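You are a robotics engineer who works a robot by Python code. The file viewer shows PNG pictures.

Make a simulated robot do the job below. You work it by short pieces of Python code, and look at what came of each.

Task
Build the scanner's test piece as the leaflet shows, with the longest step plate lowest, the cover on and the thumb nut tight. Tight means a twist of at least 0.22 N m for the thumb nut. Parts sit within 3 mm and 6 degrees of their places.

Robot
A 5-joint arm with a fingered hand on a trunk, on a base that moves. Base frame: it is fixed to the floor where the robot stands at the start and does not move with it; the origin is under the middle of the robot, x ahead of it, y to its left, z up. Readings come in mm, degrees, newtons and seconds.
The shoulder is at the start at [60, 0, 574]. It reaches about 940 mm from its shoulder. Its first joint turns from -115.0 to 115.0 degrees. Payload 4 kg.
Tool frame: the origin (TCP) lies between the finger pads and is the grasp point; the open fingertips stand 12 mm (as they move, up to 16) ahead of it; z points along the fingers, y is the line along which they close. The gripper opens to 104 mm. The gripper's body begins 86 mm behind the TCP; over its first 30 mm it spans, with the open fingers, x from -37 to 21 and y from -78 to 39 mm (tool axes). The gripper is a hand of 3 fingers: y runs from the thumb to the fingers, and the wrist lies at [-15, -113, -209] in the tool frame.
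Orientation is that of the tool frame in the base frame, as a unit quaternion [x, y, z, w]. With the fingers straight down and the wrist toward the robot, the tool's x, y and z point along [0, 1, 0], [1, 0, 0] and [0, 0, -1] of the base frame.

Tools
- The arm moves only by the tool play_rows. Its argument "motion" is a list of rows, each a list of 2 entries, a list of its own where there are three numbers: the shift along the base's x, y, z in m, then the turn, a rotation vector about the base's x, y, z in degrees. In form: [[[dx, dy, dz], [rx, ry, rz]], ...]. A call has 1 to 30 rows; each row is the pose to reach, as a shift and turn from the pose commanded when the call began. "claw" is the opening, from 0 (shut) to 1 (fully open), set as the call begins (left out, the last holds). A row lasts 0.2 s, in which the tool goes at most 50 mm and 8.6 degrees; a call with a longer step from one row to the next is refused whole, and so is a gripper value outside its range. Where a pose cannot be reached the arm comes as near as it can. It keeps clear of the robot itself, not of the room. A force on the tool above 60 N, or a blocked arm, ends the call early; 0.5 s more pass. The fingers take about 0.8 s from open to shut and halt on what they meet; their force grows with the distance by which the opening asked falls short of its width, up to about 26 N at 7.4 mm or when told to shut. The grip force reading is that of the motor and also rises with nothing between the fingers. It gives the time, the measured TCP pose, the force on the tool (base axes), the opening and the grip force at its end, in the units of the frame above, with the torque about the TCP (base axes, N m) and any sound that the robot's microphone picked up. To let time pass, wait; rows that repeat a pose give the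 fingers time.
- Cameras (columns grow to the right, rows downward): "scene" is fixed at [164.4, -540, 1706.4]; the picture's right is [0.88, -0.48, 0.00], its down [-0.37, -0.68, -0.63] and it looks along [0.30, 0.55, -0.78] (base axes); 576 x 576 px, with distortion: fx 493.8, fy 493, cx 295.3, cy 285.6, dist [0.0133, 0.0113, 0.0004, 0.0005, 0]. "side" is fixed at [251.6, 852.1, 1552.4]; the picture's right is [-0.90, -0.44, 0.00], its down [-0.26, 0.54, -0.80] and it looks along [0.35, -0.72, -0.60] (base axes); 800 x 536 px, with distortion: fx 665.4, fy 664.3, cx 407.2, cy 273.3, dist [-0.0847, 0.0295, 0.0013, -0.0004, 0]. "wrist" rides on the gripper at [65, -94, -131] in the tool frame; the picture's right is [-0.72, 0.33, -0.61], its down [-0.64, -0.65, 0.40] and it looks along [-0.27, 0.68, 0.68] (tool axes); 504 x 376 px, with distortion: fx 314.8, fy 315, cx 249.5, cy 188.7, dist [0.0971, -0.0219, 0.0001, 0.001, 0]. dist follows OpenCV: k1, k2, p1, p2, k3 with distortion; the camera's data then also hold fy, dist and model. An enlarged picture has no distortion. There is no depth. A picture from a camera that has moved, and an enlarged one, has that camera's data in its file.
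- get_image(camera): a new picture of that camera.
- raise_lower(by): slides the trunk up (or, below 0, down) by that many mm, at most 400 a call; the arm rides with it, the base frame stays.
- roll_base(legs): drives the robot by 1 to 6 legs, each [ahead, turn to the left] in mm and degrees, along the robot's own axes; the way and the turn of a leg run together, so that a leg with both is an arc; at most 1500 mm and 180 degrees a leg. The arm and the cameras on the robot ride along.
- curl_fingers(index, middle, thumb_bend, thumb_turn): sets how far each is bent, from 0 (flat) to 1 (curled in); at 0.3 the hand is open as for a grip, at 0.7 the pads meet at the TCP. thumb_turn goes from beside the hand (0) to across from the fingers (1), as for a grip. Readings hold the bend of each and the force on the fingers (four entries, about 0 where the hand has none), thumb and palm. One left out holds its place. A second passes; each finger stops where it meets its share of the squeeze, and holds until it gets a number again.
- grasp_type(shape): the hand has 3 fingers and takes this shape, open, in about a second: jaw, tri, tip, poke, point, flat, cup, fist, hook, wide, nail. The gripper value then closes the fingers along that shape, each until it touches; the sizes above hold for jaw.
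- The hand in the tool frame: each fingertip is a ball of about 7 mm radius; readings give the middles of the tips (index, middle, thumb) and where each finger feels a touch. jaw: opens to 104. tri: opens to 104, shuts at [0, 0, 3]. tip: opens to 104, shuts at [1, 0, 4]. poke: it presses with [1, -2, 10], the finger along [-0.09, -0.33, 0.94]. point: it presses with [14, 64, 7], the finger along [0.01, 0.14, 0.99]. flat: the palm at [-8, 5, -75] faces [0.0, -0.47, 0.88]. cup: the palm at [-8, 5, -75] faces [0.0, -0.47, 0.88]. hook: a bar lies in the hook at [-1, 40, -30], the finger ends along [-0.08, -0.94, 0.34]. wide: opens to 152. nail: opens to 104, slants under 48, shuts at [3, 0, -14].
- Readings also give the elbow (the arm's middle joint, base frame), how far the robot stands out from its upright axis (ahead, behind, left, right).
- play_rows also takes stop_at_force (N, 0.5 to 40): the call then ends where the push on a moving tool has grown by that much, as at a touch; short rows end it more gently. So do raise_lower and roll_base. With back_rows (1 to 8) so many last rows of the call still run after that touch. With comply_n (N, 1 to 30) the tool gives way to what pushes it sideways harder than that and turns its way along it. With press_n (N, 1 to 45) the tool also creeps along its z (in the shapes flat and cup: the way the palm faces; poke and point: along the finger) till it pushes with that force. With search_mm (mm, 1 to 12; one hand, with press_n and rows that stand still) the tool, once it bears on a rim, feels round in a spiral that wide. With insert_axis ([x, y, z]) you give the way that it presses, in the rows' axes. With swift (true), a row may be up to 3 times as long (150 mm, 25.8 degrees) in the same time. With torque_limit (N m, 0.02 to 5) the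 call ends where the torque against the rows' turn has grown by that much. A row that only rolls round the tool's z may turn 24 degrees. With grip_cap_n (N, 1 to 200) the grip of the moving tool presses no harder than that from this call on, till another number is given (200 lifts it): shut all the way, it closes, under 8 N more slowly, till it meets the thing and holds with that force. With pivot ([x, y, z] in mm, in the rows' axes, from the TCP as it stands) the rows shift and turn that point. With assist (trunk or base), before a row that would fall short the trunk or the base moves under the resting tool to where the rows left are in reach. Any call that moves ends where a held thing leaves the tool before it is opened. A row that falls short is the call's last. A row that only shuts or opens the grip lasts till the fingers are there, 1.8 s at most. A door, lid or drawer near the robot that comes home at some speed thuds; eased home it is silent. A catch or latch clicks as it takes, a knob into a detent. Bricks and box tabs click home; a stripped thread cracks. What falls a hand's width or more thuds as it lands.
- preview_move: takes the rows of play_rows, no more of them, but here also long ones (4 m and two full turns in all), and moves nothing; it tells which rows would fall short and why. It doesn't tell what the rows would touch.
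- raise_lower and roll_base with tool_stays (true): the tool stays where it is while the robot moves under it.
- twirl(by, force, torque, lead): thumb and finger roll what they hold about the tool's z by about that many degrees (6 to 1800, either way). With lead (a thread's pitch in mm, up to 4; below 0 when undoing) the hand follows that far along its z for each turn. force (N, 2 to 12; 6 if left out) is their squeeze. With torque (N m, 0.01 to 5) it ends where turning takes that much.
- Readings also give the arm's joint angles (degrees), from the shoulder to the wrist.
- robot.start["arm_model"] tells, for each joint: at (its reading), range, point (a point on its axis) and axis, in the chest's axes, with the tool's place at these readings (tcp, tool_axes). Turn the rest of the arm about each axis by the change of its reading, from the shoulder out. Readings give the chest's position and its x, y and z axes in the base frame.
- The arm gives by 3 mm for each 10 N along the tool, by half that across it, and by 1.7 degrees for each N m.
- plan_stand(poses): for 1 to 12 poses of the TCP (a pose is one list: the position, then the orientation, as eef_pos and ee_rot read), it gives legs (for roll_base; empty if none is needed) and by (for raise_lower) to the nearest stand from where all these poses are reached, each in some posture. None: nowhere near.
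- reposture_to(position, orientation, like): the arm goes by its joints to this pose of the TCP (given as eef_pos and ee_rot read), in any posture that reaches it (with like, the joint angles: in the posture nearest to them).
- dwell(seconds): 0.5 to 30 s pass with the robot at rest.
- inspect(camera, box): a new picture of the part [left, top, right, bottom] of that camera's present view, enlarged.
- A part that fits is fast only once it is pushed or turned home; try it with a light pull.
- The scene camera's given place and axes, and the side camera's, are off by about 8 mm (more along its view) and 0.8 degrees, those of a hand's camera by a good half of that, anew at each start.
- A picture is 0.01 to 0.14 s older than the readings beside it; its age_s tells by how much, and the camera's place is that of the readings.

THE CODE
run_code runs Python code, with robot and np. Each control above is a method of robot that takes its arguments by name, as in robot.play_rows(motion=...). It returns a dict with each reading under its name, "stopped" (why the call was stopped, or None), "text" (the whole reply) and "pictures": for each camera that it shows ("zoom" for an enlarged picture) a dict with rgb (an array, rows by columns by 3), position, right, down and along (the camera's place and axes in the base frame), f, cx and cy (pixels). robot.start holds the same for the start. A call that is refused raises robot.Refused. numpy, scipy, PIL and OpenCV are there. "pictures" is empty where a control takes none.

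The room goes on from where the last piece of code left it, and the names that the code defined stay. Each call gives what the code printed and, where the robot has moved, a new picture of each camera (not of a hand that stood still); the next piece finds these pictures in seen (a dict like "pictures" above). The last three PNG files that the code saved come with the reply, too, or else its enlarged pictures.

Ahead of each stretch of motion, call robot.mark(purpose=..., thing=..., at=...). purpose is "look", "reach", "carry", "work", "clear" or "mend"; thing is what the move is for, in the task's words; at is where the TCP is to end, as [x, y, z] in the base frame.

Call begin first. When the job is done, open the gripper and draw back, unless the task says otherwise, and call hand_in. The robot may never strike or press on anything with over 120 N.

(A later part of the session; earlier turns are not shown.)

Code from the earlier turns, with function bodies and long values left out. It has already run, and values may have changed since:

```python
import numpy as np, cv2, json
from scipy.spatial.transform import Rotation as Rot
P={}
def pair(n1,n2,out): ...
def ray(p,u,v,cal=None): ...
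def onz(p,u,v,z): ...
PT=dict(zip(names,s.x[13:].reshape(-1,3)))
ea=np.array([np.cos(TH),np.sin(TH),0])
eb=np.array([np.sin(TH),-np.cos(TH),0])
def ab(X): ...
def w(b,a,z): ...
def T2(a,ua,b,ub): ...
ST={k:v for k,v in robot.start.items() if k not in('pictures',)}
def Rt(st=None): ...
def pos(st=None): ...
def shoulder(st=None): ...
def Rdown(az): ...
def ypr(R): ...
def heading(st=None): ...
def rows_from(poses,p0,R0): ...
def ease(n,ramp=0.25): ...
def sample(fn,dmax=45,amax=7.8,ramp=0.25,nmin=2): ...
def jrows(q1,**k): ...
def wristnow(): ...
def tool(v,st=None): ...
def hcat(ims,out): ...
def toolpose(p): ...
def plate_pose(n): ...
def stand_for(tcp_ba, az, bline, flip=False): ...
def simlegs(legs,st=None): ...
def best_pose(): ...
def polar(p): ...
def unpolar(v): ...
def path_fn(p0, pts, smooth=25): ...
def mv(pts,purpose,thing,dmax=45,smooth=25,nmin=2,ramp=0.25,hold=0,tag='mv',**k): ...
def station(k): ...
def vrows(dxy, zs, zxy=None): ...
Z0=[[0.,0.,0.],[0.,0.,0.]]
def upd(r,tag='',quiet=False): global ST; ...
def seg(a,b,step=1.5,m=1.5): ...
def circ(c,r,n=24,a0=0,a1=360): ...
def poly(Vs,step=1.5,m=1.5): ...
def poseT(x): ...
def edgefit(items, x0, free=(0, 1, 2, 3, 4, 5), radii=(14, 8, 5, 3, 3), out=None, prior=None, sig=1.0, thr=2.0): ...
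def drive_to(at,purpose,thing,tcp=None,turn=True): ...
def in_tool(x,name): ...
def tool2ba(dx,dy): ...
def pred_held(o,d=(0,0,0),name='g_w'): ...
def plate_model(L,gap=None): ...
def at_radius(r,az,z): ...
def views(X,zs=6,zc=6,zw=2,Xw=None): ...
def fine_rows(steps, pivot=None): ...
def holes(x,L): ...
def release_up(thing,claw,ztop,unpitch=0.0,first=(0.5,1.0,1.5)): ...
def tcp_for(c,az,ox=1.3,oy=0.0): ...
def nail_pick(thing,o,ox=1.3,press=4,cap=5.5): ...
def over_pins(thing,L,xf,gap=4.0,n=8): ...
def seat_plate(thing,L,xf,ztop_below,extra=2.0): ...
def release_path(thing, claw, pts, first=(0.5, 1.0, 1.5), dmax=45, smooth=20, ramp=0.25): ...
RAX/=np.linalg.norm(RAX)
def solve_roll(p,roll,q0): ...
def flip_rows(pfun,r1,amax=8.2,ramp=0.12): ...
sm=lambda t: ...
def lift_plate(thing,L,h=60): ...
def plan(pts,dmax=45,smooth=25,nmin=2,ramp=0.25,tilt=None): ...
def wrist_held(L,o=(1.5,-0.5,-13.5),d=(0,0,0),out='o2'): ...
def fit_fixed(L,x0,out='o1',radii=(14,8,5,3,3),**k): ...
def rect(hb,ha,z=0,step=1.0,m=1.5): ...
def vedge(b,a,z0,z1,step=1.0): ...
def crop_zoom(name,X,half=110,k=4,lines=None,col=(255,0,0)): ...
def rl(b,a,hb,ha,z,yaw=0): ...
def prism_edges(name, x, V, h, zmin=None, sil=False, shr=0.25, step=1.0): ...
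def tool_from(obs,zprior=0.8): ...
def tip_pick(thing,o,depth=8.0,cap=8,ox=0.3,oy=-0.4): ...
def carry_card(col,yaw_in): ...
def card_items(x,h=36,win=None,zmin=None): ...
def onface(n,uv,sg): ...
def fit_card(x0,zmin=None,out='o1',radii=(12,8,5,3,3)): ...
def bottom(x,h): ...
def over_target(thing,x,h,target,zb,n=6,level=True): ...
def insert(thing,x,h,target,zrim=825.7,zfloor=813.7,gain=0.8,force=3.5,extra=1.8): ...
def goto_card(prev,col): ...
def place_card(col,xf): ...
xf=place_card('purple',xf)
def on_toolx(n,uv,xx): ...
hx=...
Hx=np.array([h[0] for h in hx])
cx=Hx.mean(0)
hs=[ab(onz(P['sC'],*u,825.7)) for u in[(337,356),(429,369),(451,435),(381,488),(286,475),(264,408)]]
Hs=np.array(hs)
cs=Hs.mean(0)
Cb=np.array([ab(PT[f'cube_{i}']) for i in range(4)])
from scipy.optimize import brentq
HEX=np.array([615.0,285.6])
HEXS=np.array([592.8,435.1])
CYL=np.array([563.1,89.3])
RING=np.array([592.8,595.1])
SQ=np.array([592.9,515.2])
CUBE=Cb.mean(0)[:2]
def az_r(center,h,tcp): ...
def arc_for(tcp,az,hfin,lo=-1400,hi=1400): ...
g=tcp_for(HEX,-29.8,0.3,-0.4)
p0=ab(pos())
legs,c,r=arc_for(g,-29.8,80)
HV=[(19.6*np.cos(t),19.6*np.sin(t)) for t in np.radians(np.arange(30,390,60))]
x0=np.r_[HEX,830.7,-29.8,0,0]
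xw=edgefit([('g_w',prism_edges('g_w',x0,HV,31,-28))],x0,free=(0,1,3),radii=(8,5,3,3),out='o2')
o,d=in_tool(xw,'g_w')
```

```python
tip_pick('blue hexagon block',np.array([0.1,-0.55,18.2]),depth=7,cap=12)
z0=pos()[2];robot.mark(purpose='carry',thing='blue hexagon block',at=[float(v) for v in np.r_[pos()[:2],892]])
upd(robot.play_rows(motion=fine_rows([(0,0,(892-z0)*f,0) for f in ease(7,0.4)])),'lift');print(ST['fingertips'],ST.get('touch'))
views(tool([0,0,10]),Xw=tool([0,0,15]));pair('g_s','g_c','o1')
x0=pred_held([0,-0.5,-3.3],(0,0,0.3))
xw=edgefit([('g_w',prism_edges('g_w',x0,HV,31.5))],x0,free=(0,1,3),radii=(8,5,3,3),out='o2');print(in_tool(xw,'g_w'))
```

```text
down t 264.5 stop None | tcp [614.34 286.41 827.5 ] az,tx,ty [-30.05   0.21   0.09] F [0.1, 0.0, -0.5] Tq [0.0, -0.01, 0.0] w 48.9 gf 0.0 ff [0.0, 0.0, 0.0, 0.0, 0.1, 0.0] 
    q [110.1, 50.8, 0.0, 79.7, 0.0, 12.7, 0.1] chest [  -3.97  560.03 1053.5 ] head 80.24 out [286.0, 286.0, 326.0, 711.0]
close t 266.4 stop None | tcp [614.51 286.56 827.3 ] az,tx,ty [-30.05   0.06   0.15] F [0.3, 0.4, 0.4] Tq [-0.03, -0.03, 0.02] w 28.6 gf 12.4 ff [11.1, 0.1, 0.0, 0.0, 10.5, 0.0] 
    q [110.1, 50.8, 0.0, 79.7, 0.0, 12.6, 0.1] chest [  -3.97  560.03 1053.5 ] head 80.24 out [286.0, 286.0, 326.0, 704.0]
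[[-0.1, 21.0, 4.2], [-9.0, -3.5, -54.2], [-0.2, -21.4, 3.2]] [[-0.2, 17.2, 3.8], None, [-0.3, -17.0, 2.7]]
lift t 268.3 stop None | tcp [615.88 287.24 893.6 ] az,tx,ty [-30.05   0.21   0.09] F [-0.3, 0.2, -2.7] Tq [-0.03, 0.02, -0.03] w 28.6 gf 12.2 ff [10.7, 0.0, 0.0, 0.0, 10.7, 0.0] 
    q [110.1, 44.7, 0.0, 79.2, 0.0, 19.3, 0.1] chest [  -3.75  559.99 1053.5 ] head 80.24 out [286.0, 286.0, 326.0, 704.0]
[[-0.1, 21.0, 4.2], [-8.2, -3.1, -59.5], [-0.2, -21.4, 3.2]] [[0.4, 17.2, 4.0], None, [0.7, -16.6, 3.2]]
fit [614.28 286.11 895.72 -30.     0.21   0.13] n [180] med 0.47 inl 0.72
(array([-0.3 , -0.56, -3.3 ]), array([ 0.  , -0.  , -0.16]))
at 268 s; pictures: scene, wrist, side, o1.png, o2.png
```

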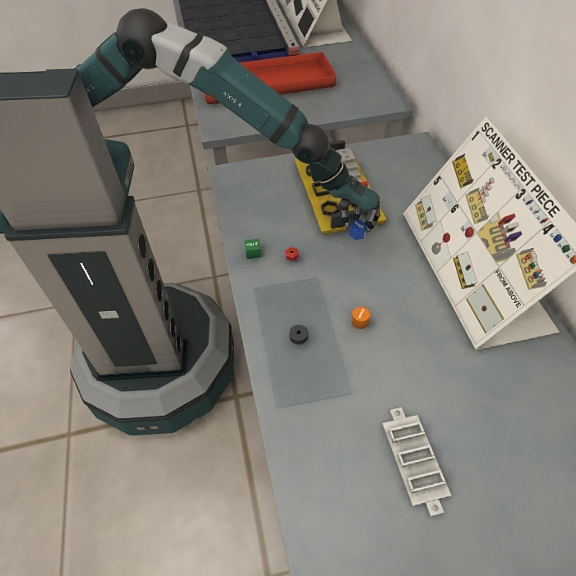

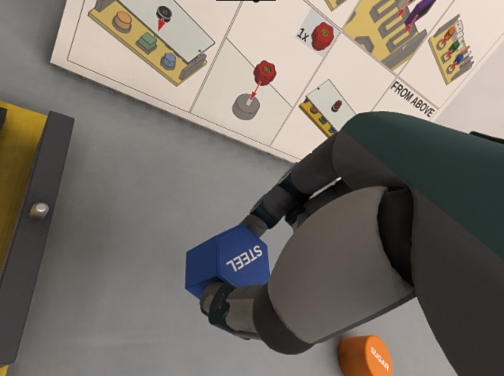

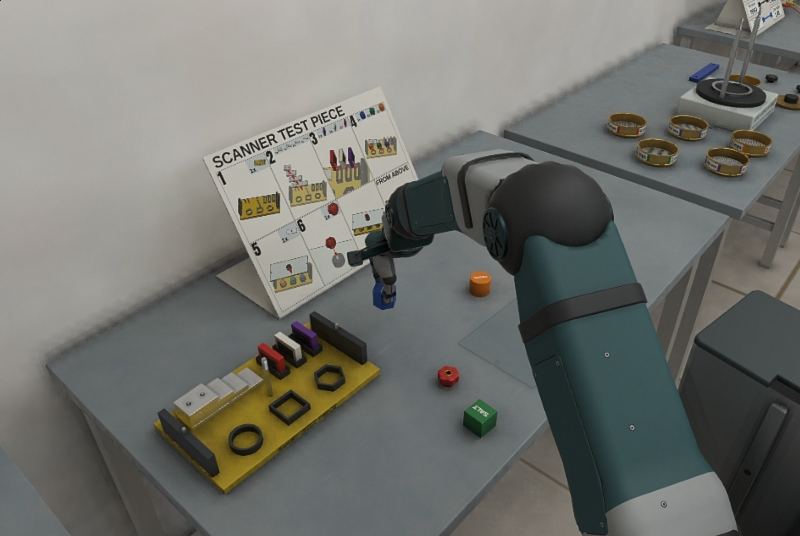

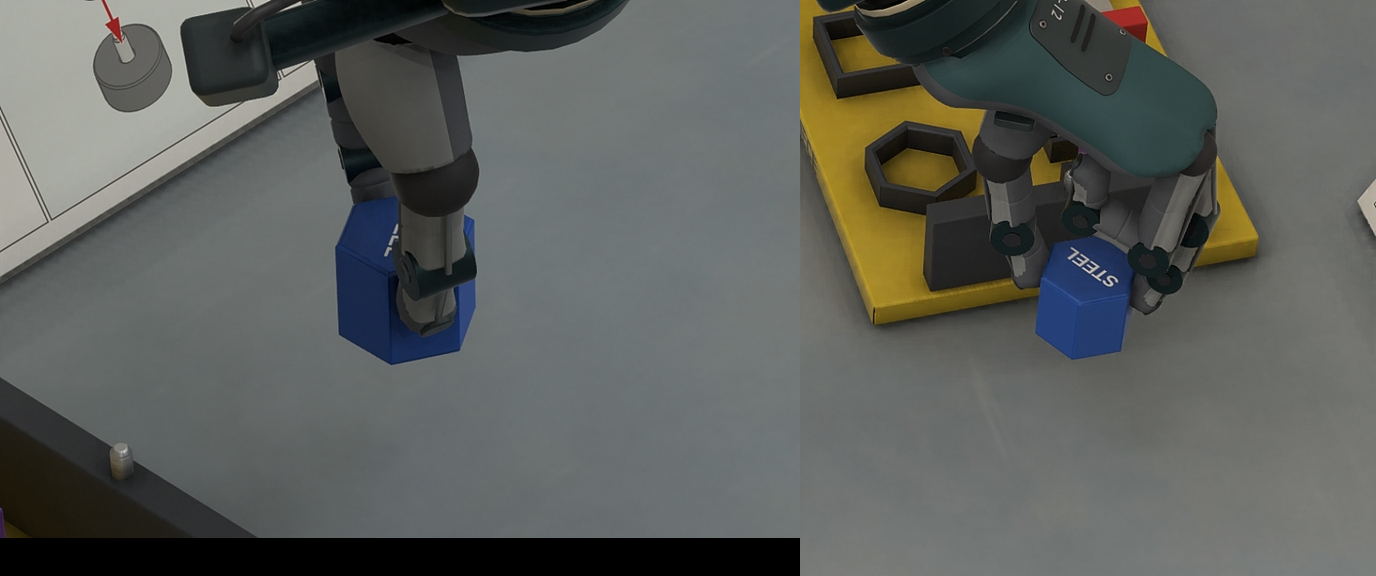

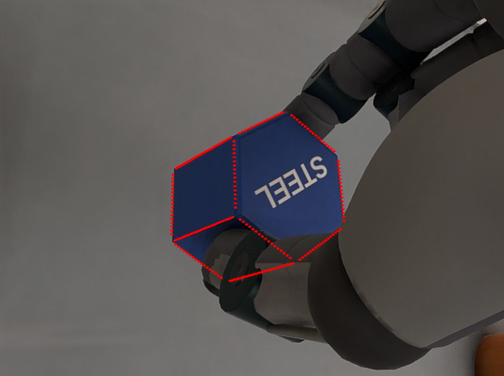

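```python
print('DIP',on_toolx('g_c',(364,280),-8.5),'PIP',on_toolx('g_c',(396,234),-8),'midPIP',on_toolx('g_c',(349,260),-18),'outer PIP',on_toolx('g_c',(420,215),2),'thumbIP',on_toolx('g_c',(212,238),-9))
g=tcp_for(HEXS,0.1,-0.2,-0.5);legs,c,r=arc_for(g,0.1,90);print(legs,c,r)
robot.mark(purpose='carry',thing='blue hexagon block',at=[float(v) for v in w(g[0],g[1],892)])
upd(robot.roll_base(legs=legs),'drive')
mv([(g[0],g[1]-10,893),(g[0],g[1],859)],'carry','blue hexagon block',dmax=36,smooth=10,ramp=0.3)
views(tool([0,0,15]),Xw=tool([0,0,20]))
def block_items(x,V,h,zmin=None,wrist=False):
    return [(n,prism_edges(n,x,V,h,zmin,sil=False)) for n in('g_s','g_c')]
x0=pred_held([-0.2,-0.5,-3.3],(0,0,0))
xf=edgefit(block_items(x0,HV,31.5),x0,radii=(10,7,5,3,3),out='o1',prior=[2,2,2,1,1,1]);print(bottom(xf,31.5)-np.r_[HEXS,825.7]);hcat([P['g_w']['rgb']],'o2')
```

```text
DIP [ -8.5   28.71 -11.87] PIP [ -8.    37.79 -37.62] midPIP [-18.    23.01 -29.77] outer PIP [  2.    44.61 -39.82] thumbIP [ -9.   -30.18 -18.64]
[[-201.79142225601083, 9.761548294475347]] [-20.89 359.17] 614.2213199829656
drive t 270.2 stop None | tcp [633.63 192.6  893.1 ] az,tx,ty [-20.46   0.26   0.  ] F [0.1, 0.5, -2.9] Tq [0.0, 0.01, 0.0] w 28.6 gf 12.2 ff [10.6, 0.1, 0.0, 0.0, 10.6, 0.0] 
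    q [110.1, 44.7, 0.0, 79.1, 0.0, 19.4, 0.2] chest [ -21.31  360.09 1054.6 ] head 89.70 out [286.0, 286.0, 326.0, 704.0]
mv t 272.9 stop None | tcp [592.32 437.06 857.6 ] az,tx,ty [0.08 0.09 0.07] F [-0.2, -0.7, -2.7] Tq [-0.01, 0.0, -0.01] w 28.5 gf 11.9 ff [10.8, 0.0, 0.1, 0.0, 10.7, 0.0] 
    q [89.5, 36.9, 0.0, 100.6, 0.0, 5.6, 0.0] chest [ -21.39  360.38 1054.6 ] head 89.69 out [286.0, 286.0, 326.0, 661.0]
fit [592.19 436.35 861.04  -0.52   0.62   0.98] n [217, 252] med 0.53 inl 0.69
[-1.14  1.6   3.85]
at 273 s; pictures: scene, wrist, side, o1.png, o2.png
```

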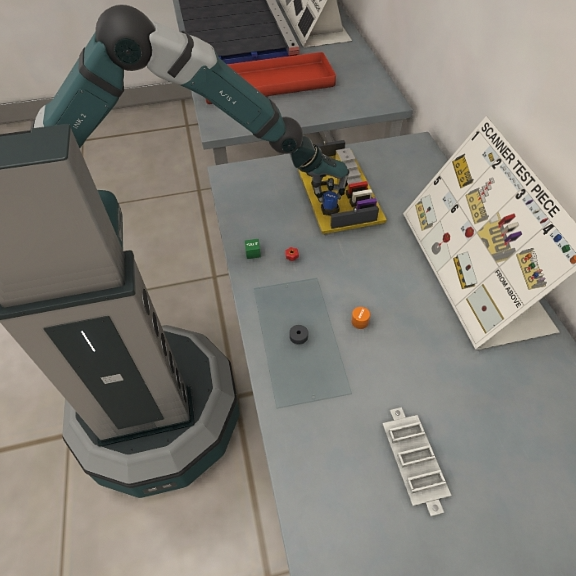

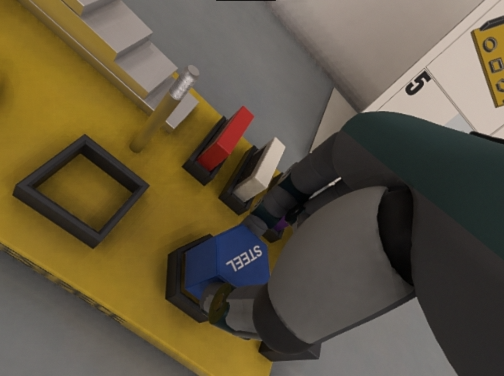

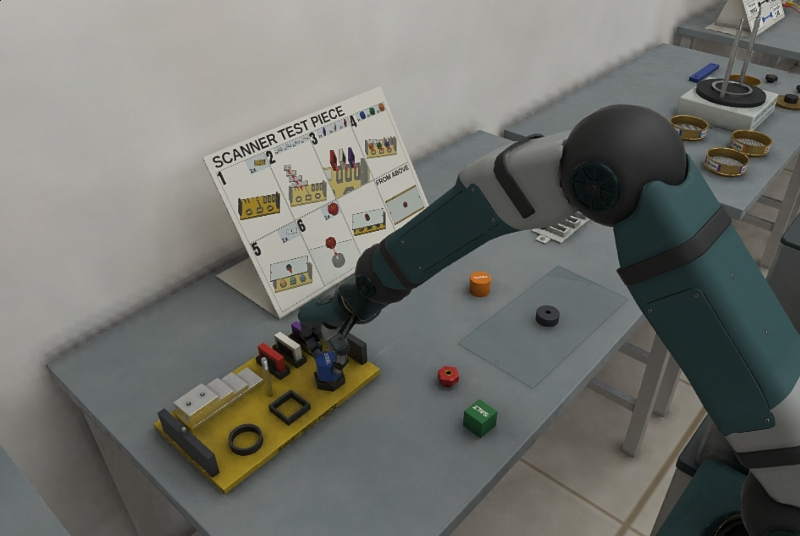

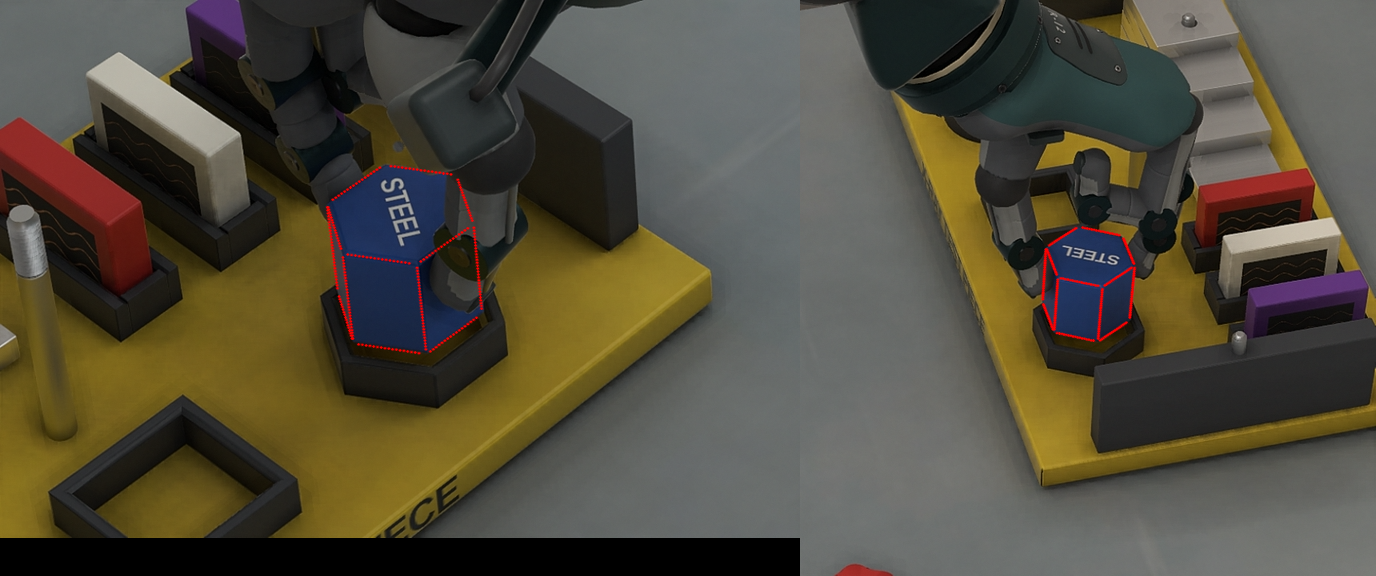

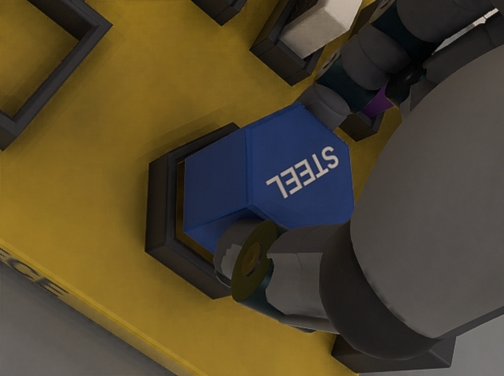

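```python
xf[4:]*=0.5
x0=insert('blue hexagon block',xf,31.5,HEXS,gain=0.9,force=4.5,extra=2.2)
views(tool([0,0,10]),Xw=tool([0,0,20]))
xf=edgefit(block_items(x0,HV,31.5,-16),x0,radii=(8,5,3,3),out='o1',prior=[2,2,2,1,1,1]);print(bottom(xf,31.5)-np.r_[HEXS,813.7])
```

```text
insert t 275.4 stop None | tcp [593.47 435.09 841.  ] az,tx,ty [ 0.08  0.07 -0.09] F [1.6, 1.6, -0.6] Tq [0.05, -0.02, 0.03] w 29.5 gf 12.1 ff [11.0, 0.0, 0.0, 0.0, 11.3, 0.0] 
    q [89.7, 38.8, 0.0, 100.2, 0.0, 4.0, -0.2] chest [ -22.22  360.78 1054.2 ] head 89.70 out [286.0, 286.0, 326.0, 663.0]
wanted 15.842513174866667 went 15.646232068863696 [[0.2, 20.3, 4.4], [-9.2, -1.6, -59.2], [0.5, -22.8, 2.1]] [[0.4, 16.1, 4.5], None, [0.0, -18.5, 2.5]]
fit [593.03 434.84 845.43  -0.14   1.52   0.42] n [125, 158] med 0.46 inl 0.68
[-0.    0.57  0.24]
at 275 s; pictures: scene, wrist, side, o1.png
```

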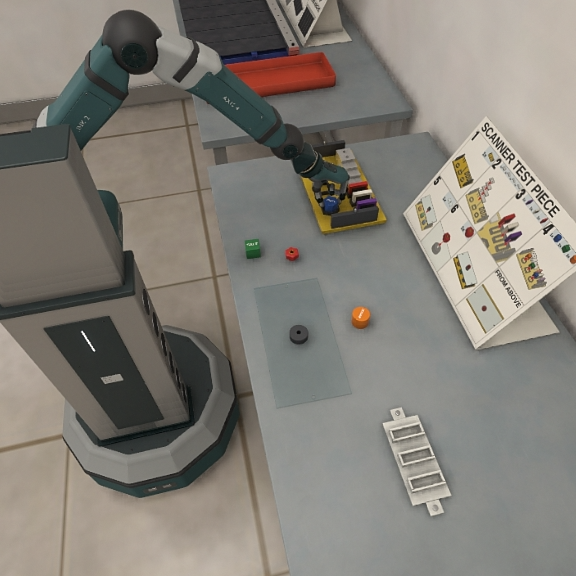

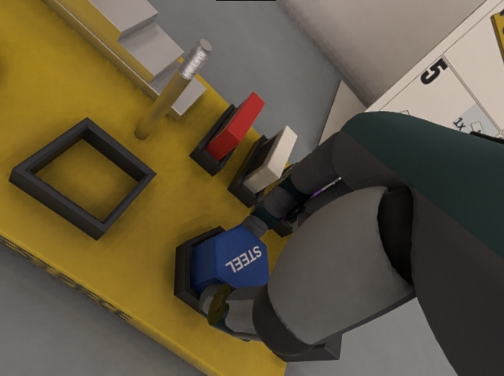

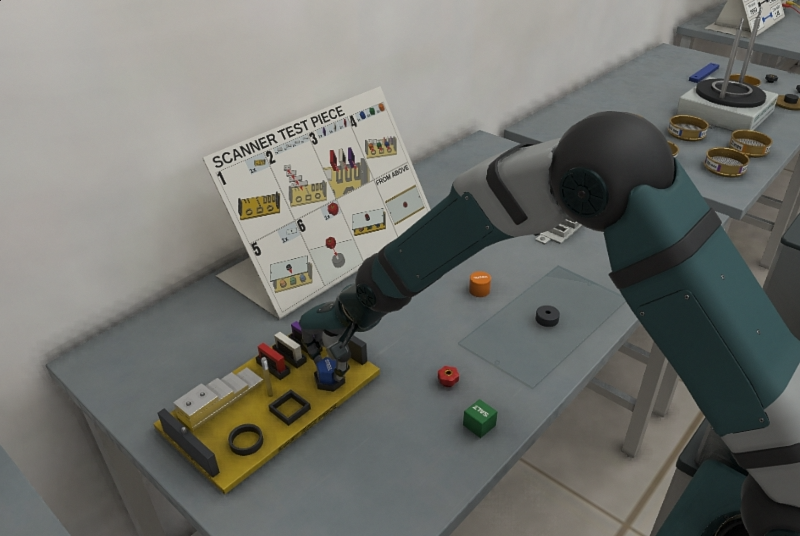

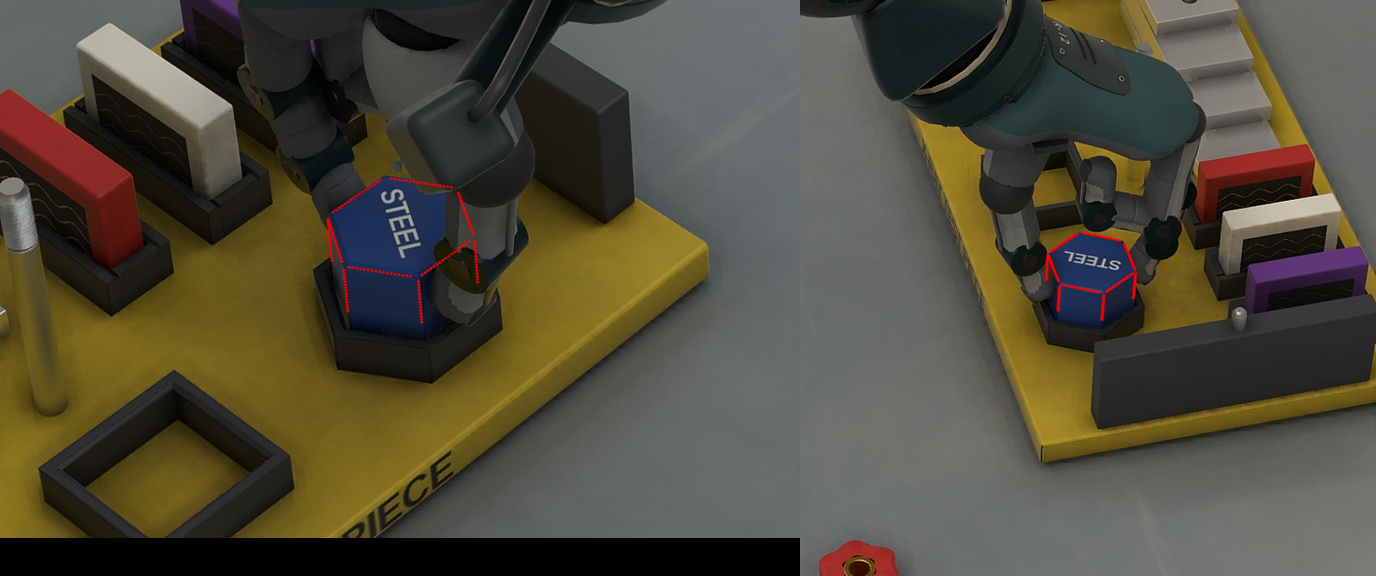

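```python
WR=np.array([-15.06,-113.5,-209.2])
def Rtilt(p,phi,pitch=0.0,S=None):
    S=shoulder() if S is None else S;D=Rot.from_euler('XY',[pitch,phi],degrees=True).as_matrix()
    def f(th):
        R=Rdown(th)@D;ax=ab(R@RAX);wr=ab(p+R@WR-S);return (np.arctan2(ax[1],ax[0])-np.arctan2(wr[1],wr[0])+np.pi)%(2*np.pi)-np.pi
    d=ab(p-S);a0=np.degrees(np.arctan2(d[1],d[0]));th=brentq(f,a0-70,a0+70);return Rdown(th)@D,th
def pinch_tcp(c,phi,S=None,off=(0.0,-0.4,3.7)):
    p=np.array(c,float)
    for _ in range(4): R,th=Rtilt(p,phi,0,S);p=c-R@np.array(off)
    return p,R,th
d=Cb[0]+Cb[3]-Cb[1]-Cb[2];d2=Cb[2]+Cb[3]-Cb[0]-Cb[1];print('cube yaw',np.degrees(np.arctan2(d[1],d[0])),np.degrees(np.arctan2(-d2[0],d2[1])))
CV2=[(-17,-17),(17,-17),(17,17),(-17,17)];x0=np.r_[CUBE,830.8,-4.6,0,0]
xc=edgefit([(n,prism_edges(n,x0,CV2,31.5)) for n in('cube_s','cube_c')],x0,free=(0,1,2,3),radii=(6,4,3,3),out='o1')
bl=ab(shoulder())[0]-1
for a_ in(60,80,100,120,140):
    S=w(bl,a_+60,1054)
    ph=brentq(lambda ph:pinch_tcp(w(*xc[:2],824),ph,S)[2]-xc[3],0,45)
    print(a_,'phi',round(ph,1),'place yaw',round(pinch_tcp(w(*SQ,838),ph,S)[2],2),'cyl r',np.linalg.norm(CYL-ab(S)[:2]),np.linalg.norm(RING-ab(S)[:2]))
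```

```text
cube yaw -4.343165926803111 -4.925853499712791
fit [372.51 346.42 831.62  -4.29   0.     0.  ] n [273, 213] med 0.47 inl 0.88
60 phi 25.4 place yaw 0.28 cyl r 586.8072501218638 777.6959397101937
80 phi 23.1 place yaw 1.17 cyl r 588.1927819988814 765.6415444852253
100 phi 20.8 place yaw 2.11 cyl r 590.2531226478889 753.925045771608
120 phi 18.6 place yaw 3.08 cyl r 592.9812381480409 742.5624382109031
140 phi 16.4 place yaw 4.1 cyl r 596.3679642599724 731.5702116965406
at 275 s; pictures: o1.png
```

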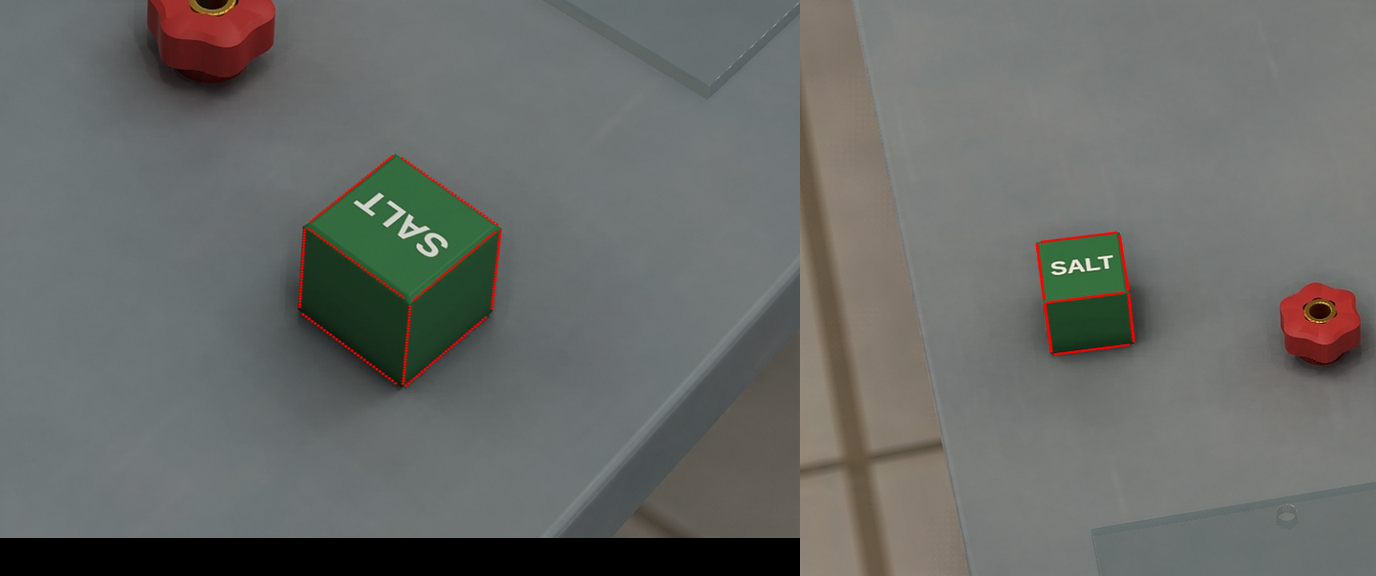

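```python
def cur_phi_pitch():
    R=best_pose()[1];y=R[:,1];th=np.degrees(np.arctan2(y@ea,y@eb));e=Rot.from_matrix(Rdown(th).T@R).as_euler('XYZ',degrees=True);return e[1],e[0]
def go(pts,phi1,purpose,thing,first=(),s01=(0.0,1.0),dmax=42,smooth=15,ramp=0.25,hold=0,**k):
    p0,R0=best_pose();ph0,pt0=cur_phi_pitch();Rs=Rtilt(p0,ph0,pt0)[0];pre=[(p0+[0,0,z],Rs) for z in first]
    fn=path_fn(pre[-1][0] if pre else p0,[w(*p) for p in pts],smooth)
    def f2(s):
        p=fn(s)[0];u=sm((s-s01[0])/(s01[1]-s01[0]));return p,Rtilt(p,ph0+(phi1-ph0)*u,pt0*(1-u))[0]
    ps=pre+sample(f2,dmax=dmax,ramp=ramp)[1:];rows=rows_from(ps,p0,Rs);rows+=[rows[-1]]*hold
    robot.mark(purpose=purpose,thing=thing,at=[float(v) for v in w(*pts[-1])])
    return upd(robot.play_rows(motion=rows,**k),'go')
at=55.;S=w(bl,at+60,1054);ph=brentq(lambda ph:pinch_tcp(w(*xc[:2],824),ph,S)[2]-xc[3],0,45);pc=ab(pinch_tcp(w(*xc[:2],824),ph,S)[0]);print(ph,pc)
p0=ab(pos());sh=ab(shoulder())
go([(p0[0],p0[1],895),(pc[0]-bl+sh[0],pc[1]-at-60+sh[1],890)],ph,'clear','blue hexagon block',first=(0.5,1,1.5),s01=(0.2,1.0),claw=0.48)
views(w(*HEXS,835));pair('g_s','g_c','o3')
drive_to(at,'reach','green cube',tcp=(pc[0],pc[1],890))
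ph=brentq(lambda ph:pinch_tcp(w(*xc[:2],824),ph)[2]-xc[3],0,45);pc=ab(pinch_tcp(w(*xc[:2],824.5),ph)[0]);print(ph,pc,'place yaw',pinch_tcp(w(*SQ,838),ph)[2])
go([(pc[0],pc[1],pc[2]+23)],ph,'reach','green cube',dmax=13,ramp=0.35)
views(w(*CUBE,835),Xw=w(*CUBE,825))
x0=np.r_[xc[:2],831.4,xc[3],0,0]
xw=edgefit([('g_w',prism_edges('g_w',x0,CV2,32,-28))],x0,free=(0,1,3),radii=(8,5,3,3),out='o2');print('wrist: cube - tcp',xw[:3]-ab(toolpose(P['g_w'])[0]),'readings',x0[:3]-ab(best_pose()[0]),'wanted',x0[:2]-pc[:2]);pair('g_s','g_c','o1')
```

```text
26.002572409763125 [372.79 344.77 827.33]
go t 279.9 stop None | tcp [372.52 651.39 888.6 ] az,tx,ty [-4.01 -0.04 25.93] F [-1.4, 0.1, -0.3] Tq [0.03, 0.02, 0.01] w 50.6 gf 0.1 ff [0.1, 0.0, 0.1, 0.0, 0.1, 0.0] 
    q [63.7, 14.1, 0.0, 140.4, 0.0, -18.6, 39.0] chest [ -22.17  360.59 1054.2 ] head 89.69 out [311.0, 286.0, 326.0, 447.0]
drive t 282.0 stop None | tcp [370.41 343.82 888.1 ] az,tx,ty [-3.95 -0.05 25.95] F [-0.4, -0.3, -0.2] Tq [-0.01, 0.03, 0.0] w 50.6 gf 0.2 ff [0.0, 0.1, 0.1, 0.0, 0.0, 0.1] 
    q [63.6, 14.1, 0.0, 140.4, 0.0, -18.6, 39.1] chest [ -25.39   52.93 1053.6 ] head 89.81 out [312.0, 286.0, 326.0, 447.0]
26.11732159279507 [372.79 344.77 827.82] place yaw 0.006333279996926767
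go t 283.4 stop None | tcp [372.14 344.7  851.3 ] az,tx,ty [-3.95 -0.05 25.95] F [0.6, -0.1, -0.4] Tq [0.01, 0.02, 0.01] w 50.6 gf 0.1 ff [0.1, 0.0, 0.0, 0.0, 0.1, 0.0] 
    q [63.6, 21.3, 0.0, 139.9, 0.0, -25.3, 39.1] chest [ -25.32   52.64 1053.6 ] head 89.82 out [312.0, 286.0, 326.0, 449.0]
fit [374.28 345.75 831.4   -4.93   0.     0.  ] n [147] med 0.29 inl 0.76
wrist: cube - tcp [ -0.27   2.65 -19.57] readings [ -0.84   2.52 -19.73] wanted [-0.28  1.65]
at 283 s; pictures: scene, wrist, side, o3.png, o2.png, o1.png
```

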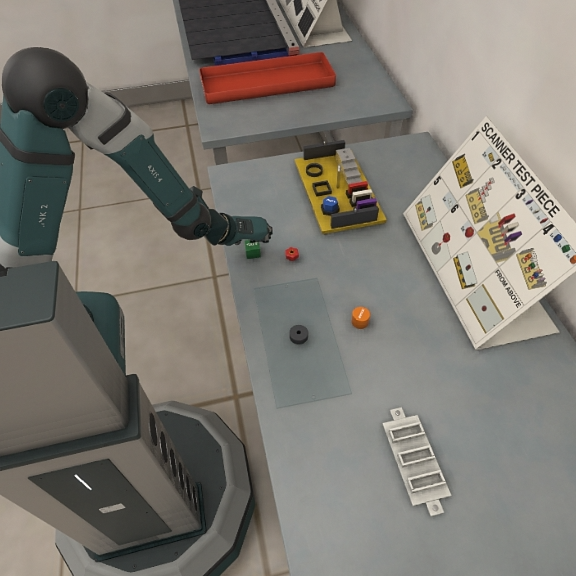

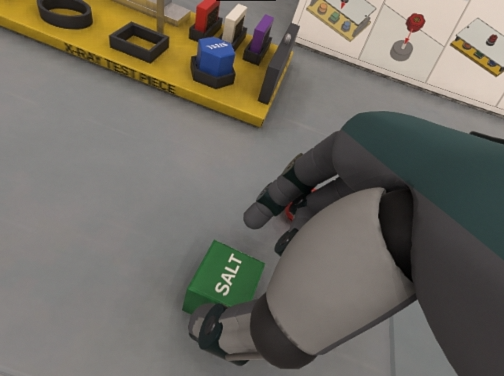

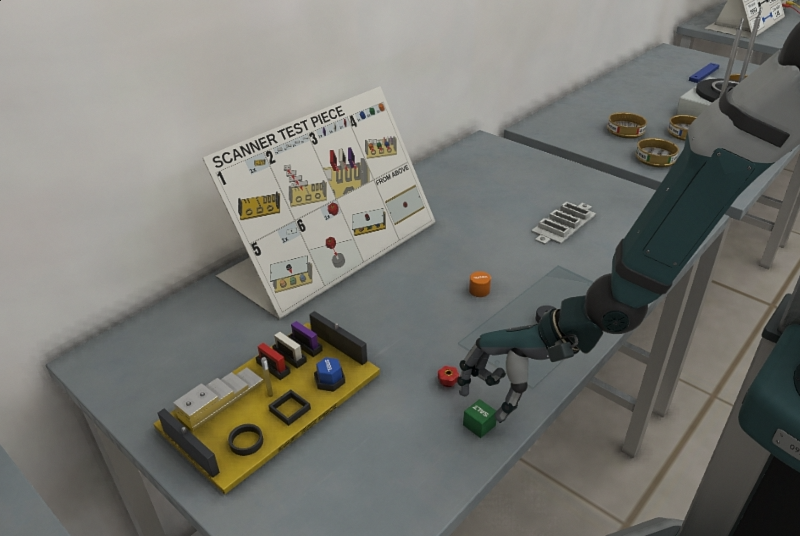

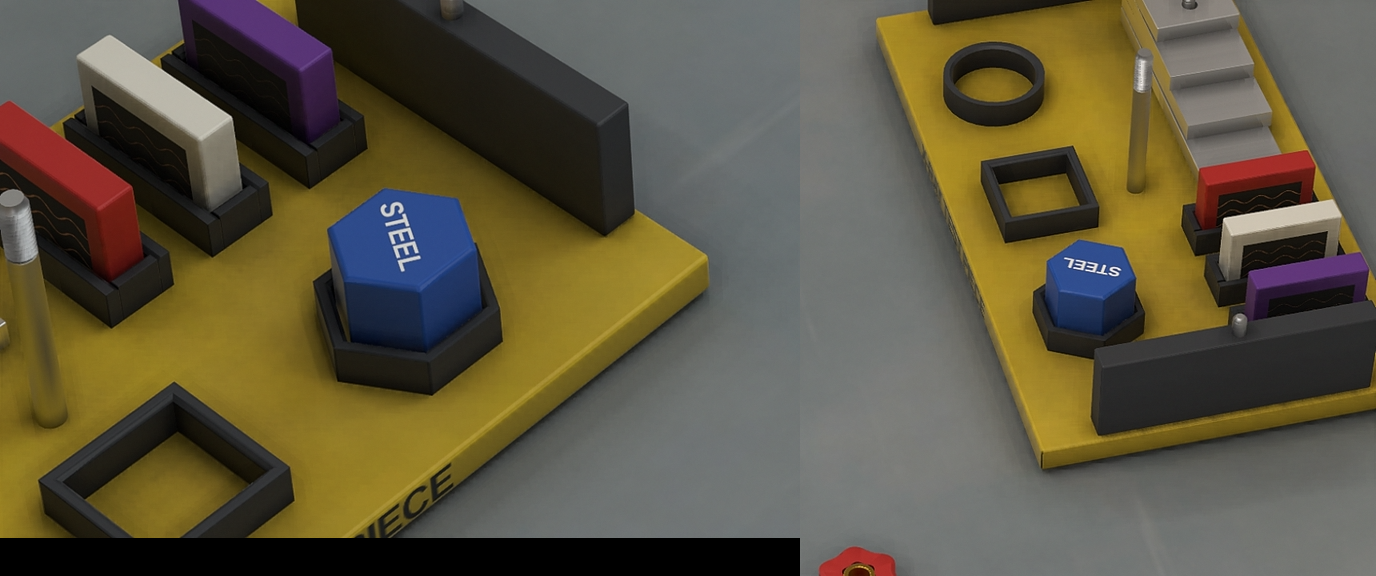

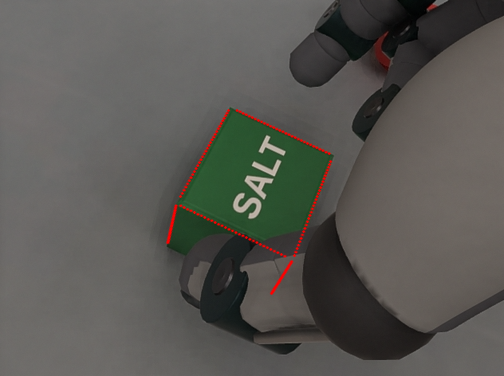

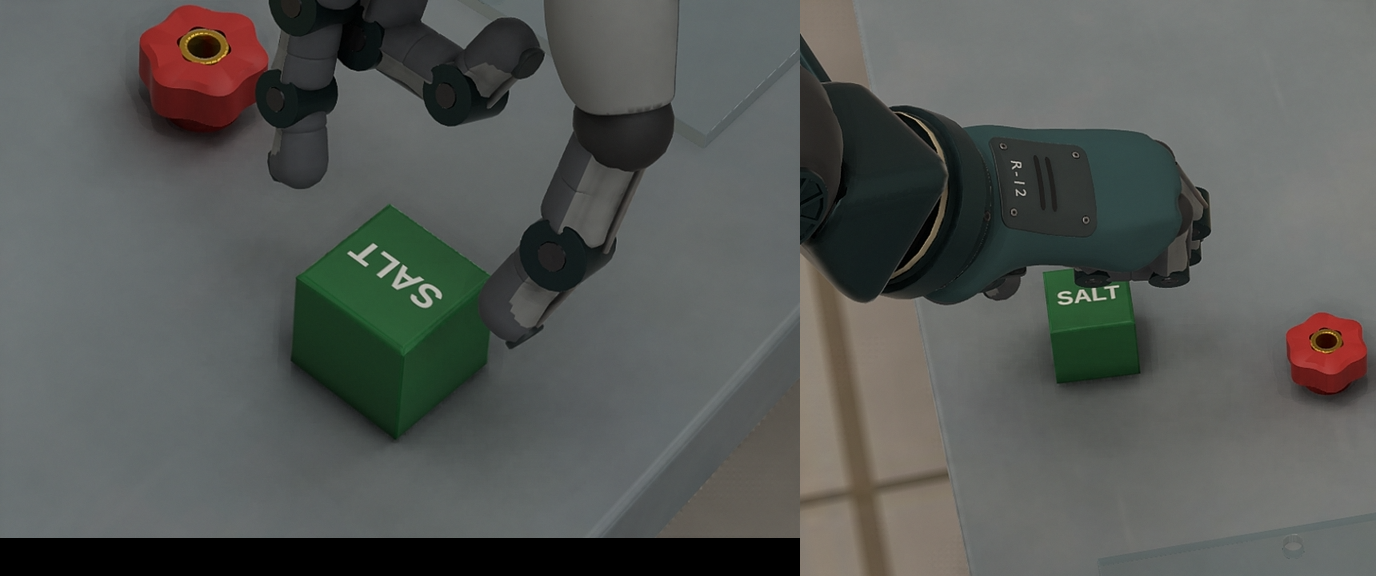

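```python
rows=fine_rows([(-0.2*min(1,3*f),-1.0*min(1,3*f),-23.2*f,0) for f in ease(5,0.4)])
robot.mark(purpose='reach',thing='green cube',at=[float(v) for v in pos()+[0,0,-23.2]])
upd(robot.play_rows(motion=rows),'down')
upd(robot.play_rows(motion=[Z0]*2,claw=0.0,grip_cap_n=10),'close');print(ST['fingertips'],ST.get('touch'))
views(w(*CUBE,835),Xw=w(*CUBE,825))
xf=edgefit(block_items(x0,CV2,32),x0,free=(0,1,2,3),radii=(8,5,3,3),out='o1');off=xf[:3]-ab(best_pose()[0]);print(off,xf[3]-ypr(Rt())[0])
# clearance of the index and middle finger from the stud at the place pose
tp=w(*SQ,845.6)-w(*off);R,th=Rtilt(tp,cur_phi_pitch()[0]);print(ab(tp),th)
stud=ab(PT['stud'])
for nm,v in dict(tip=(0,21,4),DIP=(0,28.7,-12),mid=(0.5,33.2,-25),PIP=(1,37.8,-37.6),prox=(2,33,-52),mPIP=(-9.5,23,-30)).items():
    q=ab(tp+R@np.array(v));print(nm,q,round(np.linalg.norm(q[:2]-stud[:2])-4,1))
```

```text
down t 285.3 stop None | tcp [372.76 342.38 827.6 ] az,tx,ty [-4.09  0.04 25.85] F [0.2, -0.2, -0.3] Tq [-0.05, 0.01, -0.01] w 50.6 gf 0.1 ff [0.0, 0.0, 0.0, 0.1, 0.0, 0.0] 
    q [63.8, 25.8, 0.0, 139.7, 0.0, -29.5, 39.0] chest [ -25.39   52.51 1053.6 ] head 89.81 out [311.0, 286.0, 326.0, 449.0]
close t 287.2 stop None | tcp [372.86 342.41 827.4 ] az,tx,ty [-4.09  0.04 25.85] F [0.8, -0.5, 0.0] Tq [0.04, -0.03, 0.0] w 30.2 gf 10.1 ff [8.6, 0.0, 0.1, 0.0, 8.7, 0.0] 
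    q [63.8, 25.8, 0.0, 139.7, 0.0, -29.6, 38.9] chest [ -25.32   52.64 1053.6 ] head 89.82 out [311.0, 286.0, 326.0, 442.0]
[[1.0, 20.6, 3.7], [-8.3, -4.0, -53.0], [0.3, -22.7, 3.0]] [[1.3, 17.5, 3.8], None, [0.8, -16.8, 3.2]]
fit [371.96 346.79 831.8   -1.97   0.     0.  ] n [247, 129] med 0.74 inl 0.62
[-1.16  4.85  5.02] 2.1185586776550407
[594.06 510.35 840.58] -0.06084149744606625
tip [615.06 512.08 836.98] 19.1
DIP [622.75 505.07 851.37] 14.2
mid [627.24 499.82 863.28] 14.6
PIP [631.84 494.76 874.82] 17.2
prox [627.03 489.36 888.21] 23.9
mPIP [617.03 488.66 863.4 ] 29.7
at 287 s; pictures: scene, wrist, side, o1.png
```

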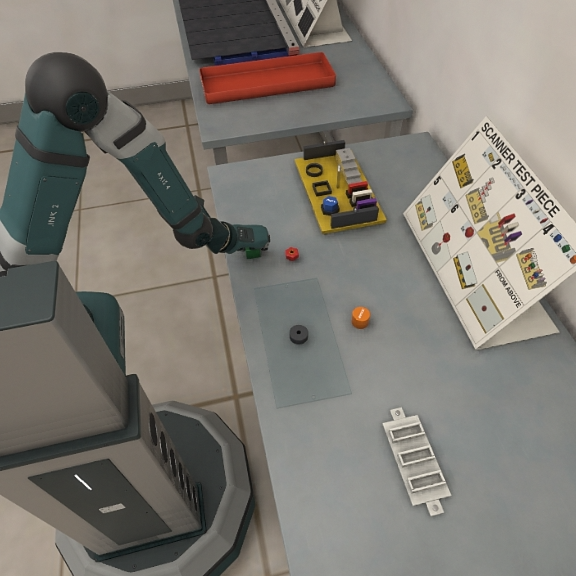

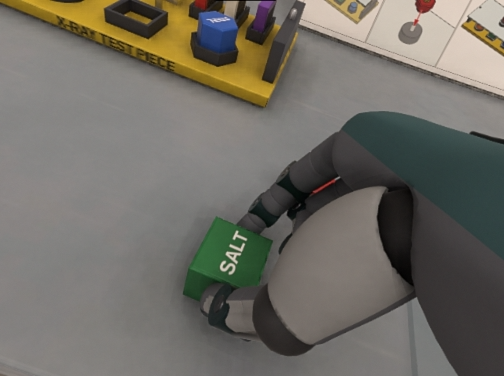

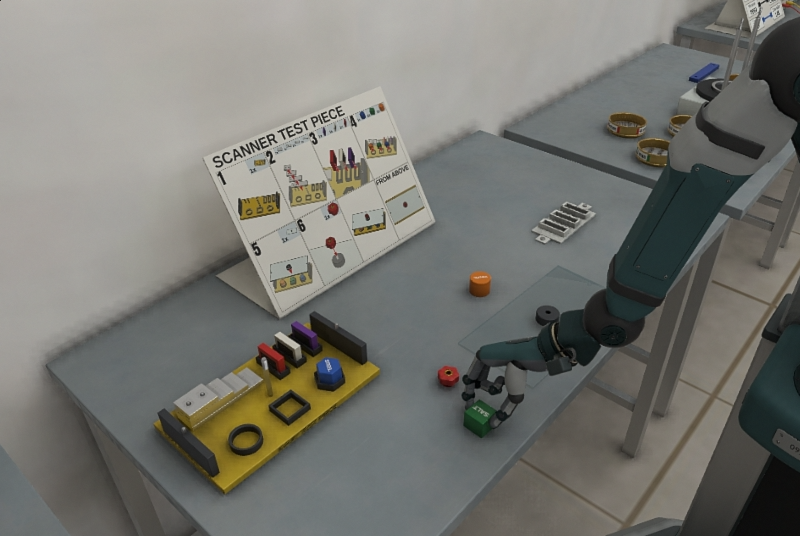

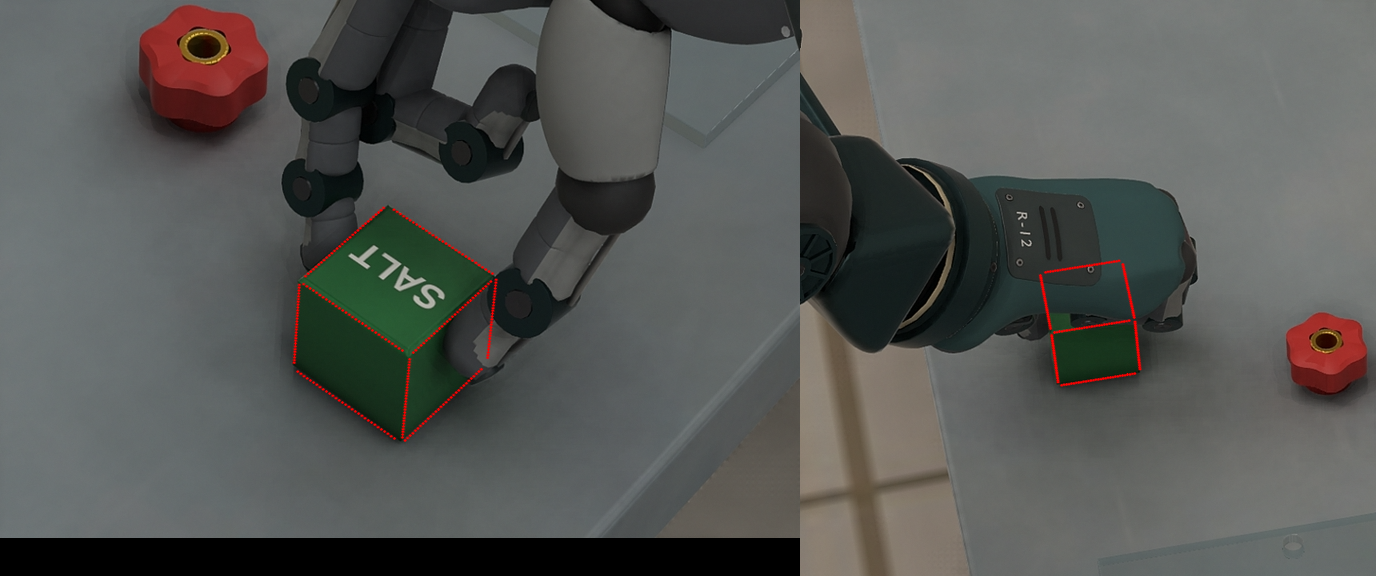

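```python
print(HEXS,SQ,RING,cur_phi_pitch())
ph=cur_phi_pitch()[0]
tgt=(594.1,510.4,862.0)
print(Rtilt(w(*tgt),ph)[1])
go([(373.5,343,872),(570,492,882),tgt],ph,'carry','green cube',first=(2,6),dmax=38,smooth=15)
print(ST['fingertips'],ST.get('touch'))
c=best_pose()[0]+w(-1.2,4.85,4.3)
views(c-[0,0,14]);hcat([P['g_s']['rgb'],P['g_c']['rgb']],'v')
```

```text
[592.8 435.1] [592.9 515.2] [592.8 595.1] (np.float64(25.946680470767248), np.float64(0.015986347597747662))
-0.05910286894593973
go t 290.4 stop None | tcp [592.98 510.95 860.9 ] az,tx,ty [ 0.04  0.11 25.88] F [-0.1, 0.1, -0.1] Tq [-0.01, 0.02, 0.01] w 28.2 gf 10.6 ff [8.6, 0.1, 0.0, 0.1, 8.5, 0.0] 
    q [59.6, 50.5, 0.0, 79.1, 0.0, 6.4, 39.1] chest [ -25.32   52.64 1053.6 ] head 89.82 out [473.0, 286.0, 326.0, 662.0]
[[-0.4, 20.4, 4.2], [-7.7, -2.3, -58.5], [0.7, -23.0, 2.3]] [[0.4, 16.6, 4.4], None, [1.5, -18.3, 2.7]]
at 290 s; pictures: scene, wrist, side, v.png
```

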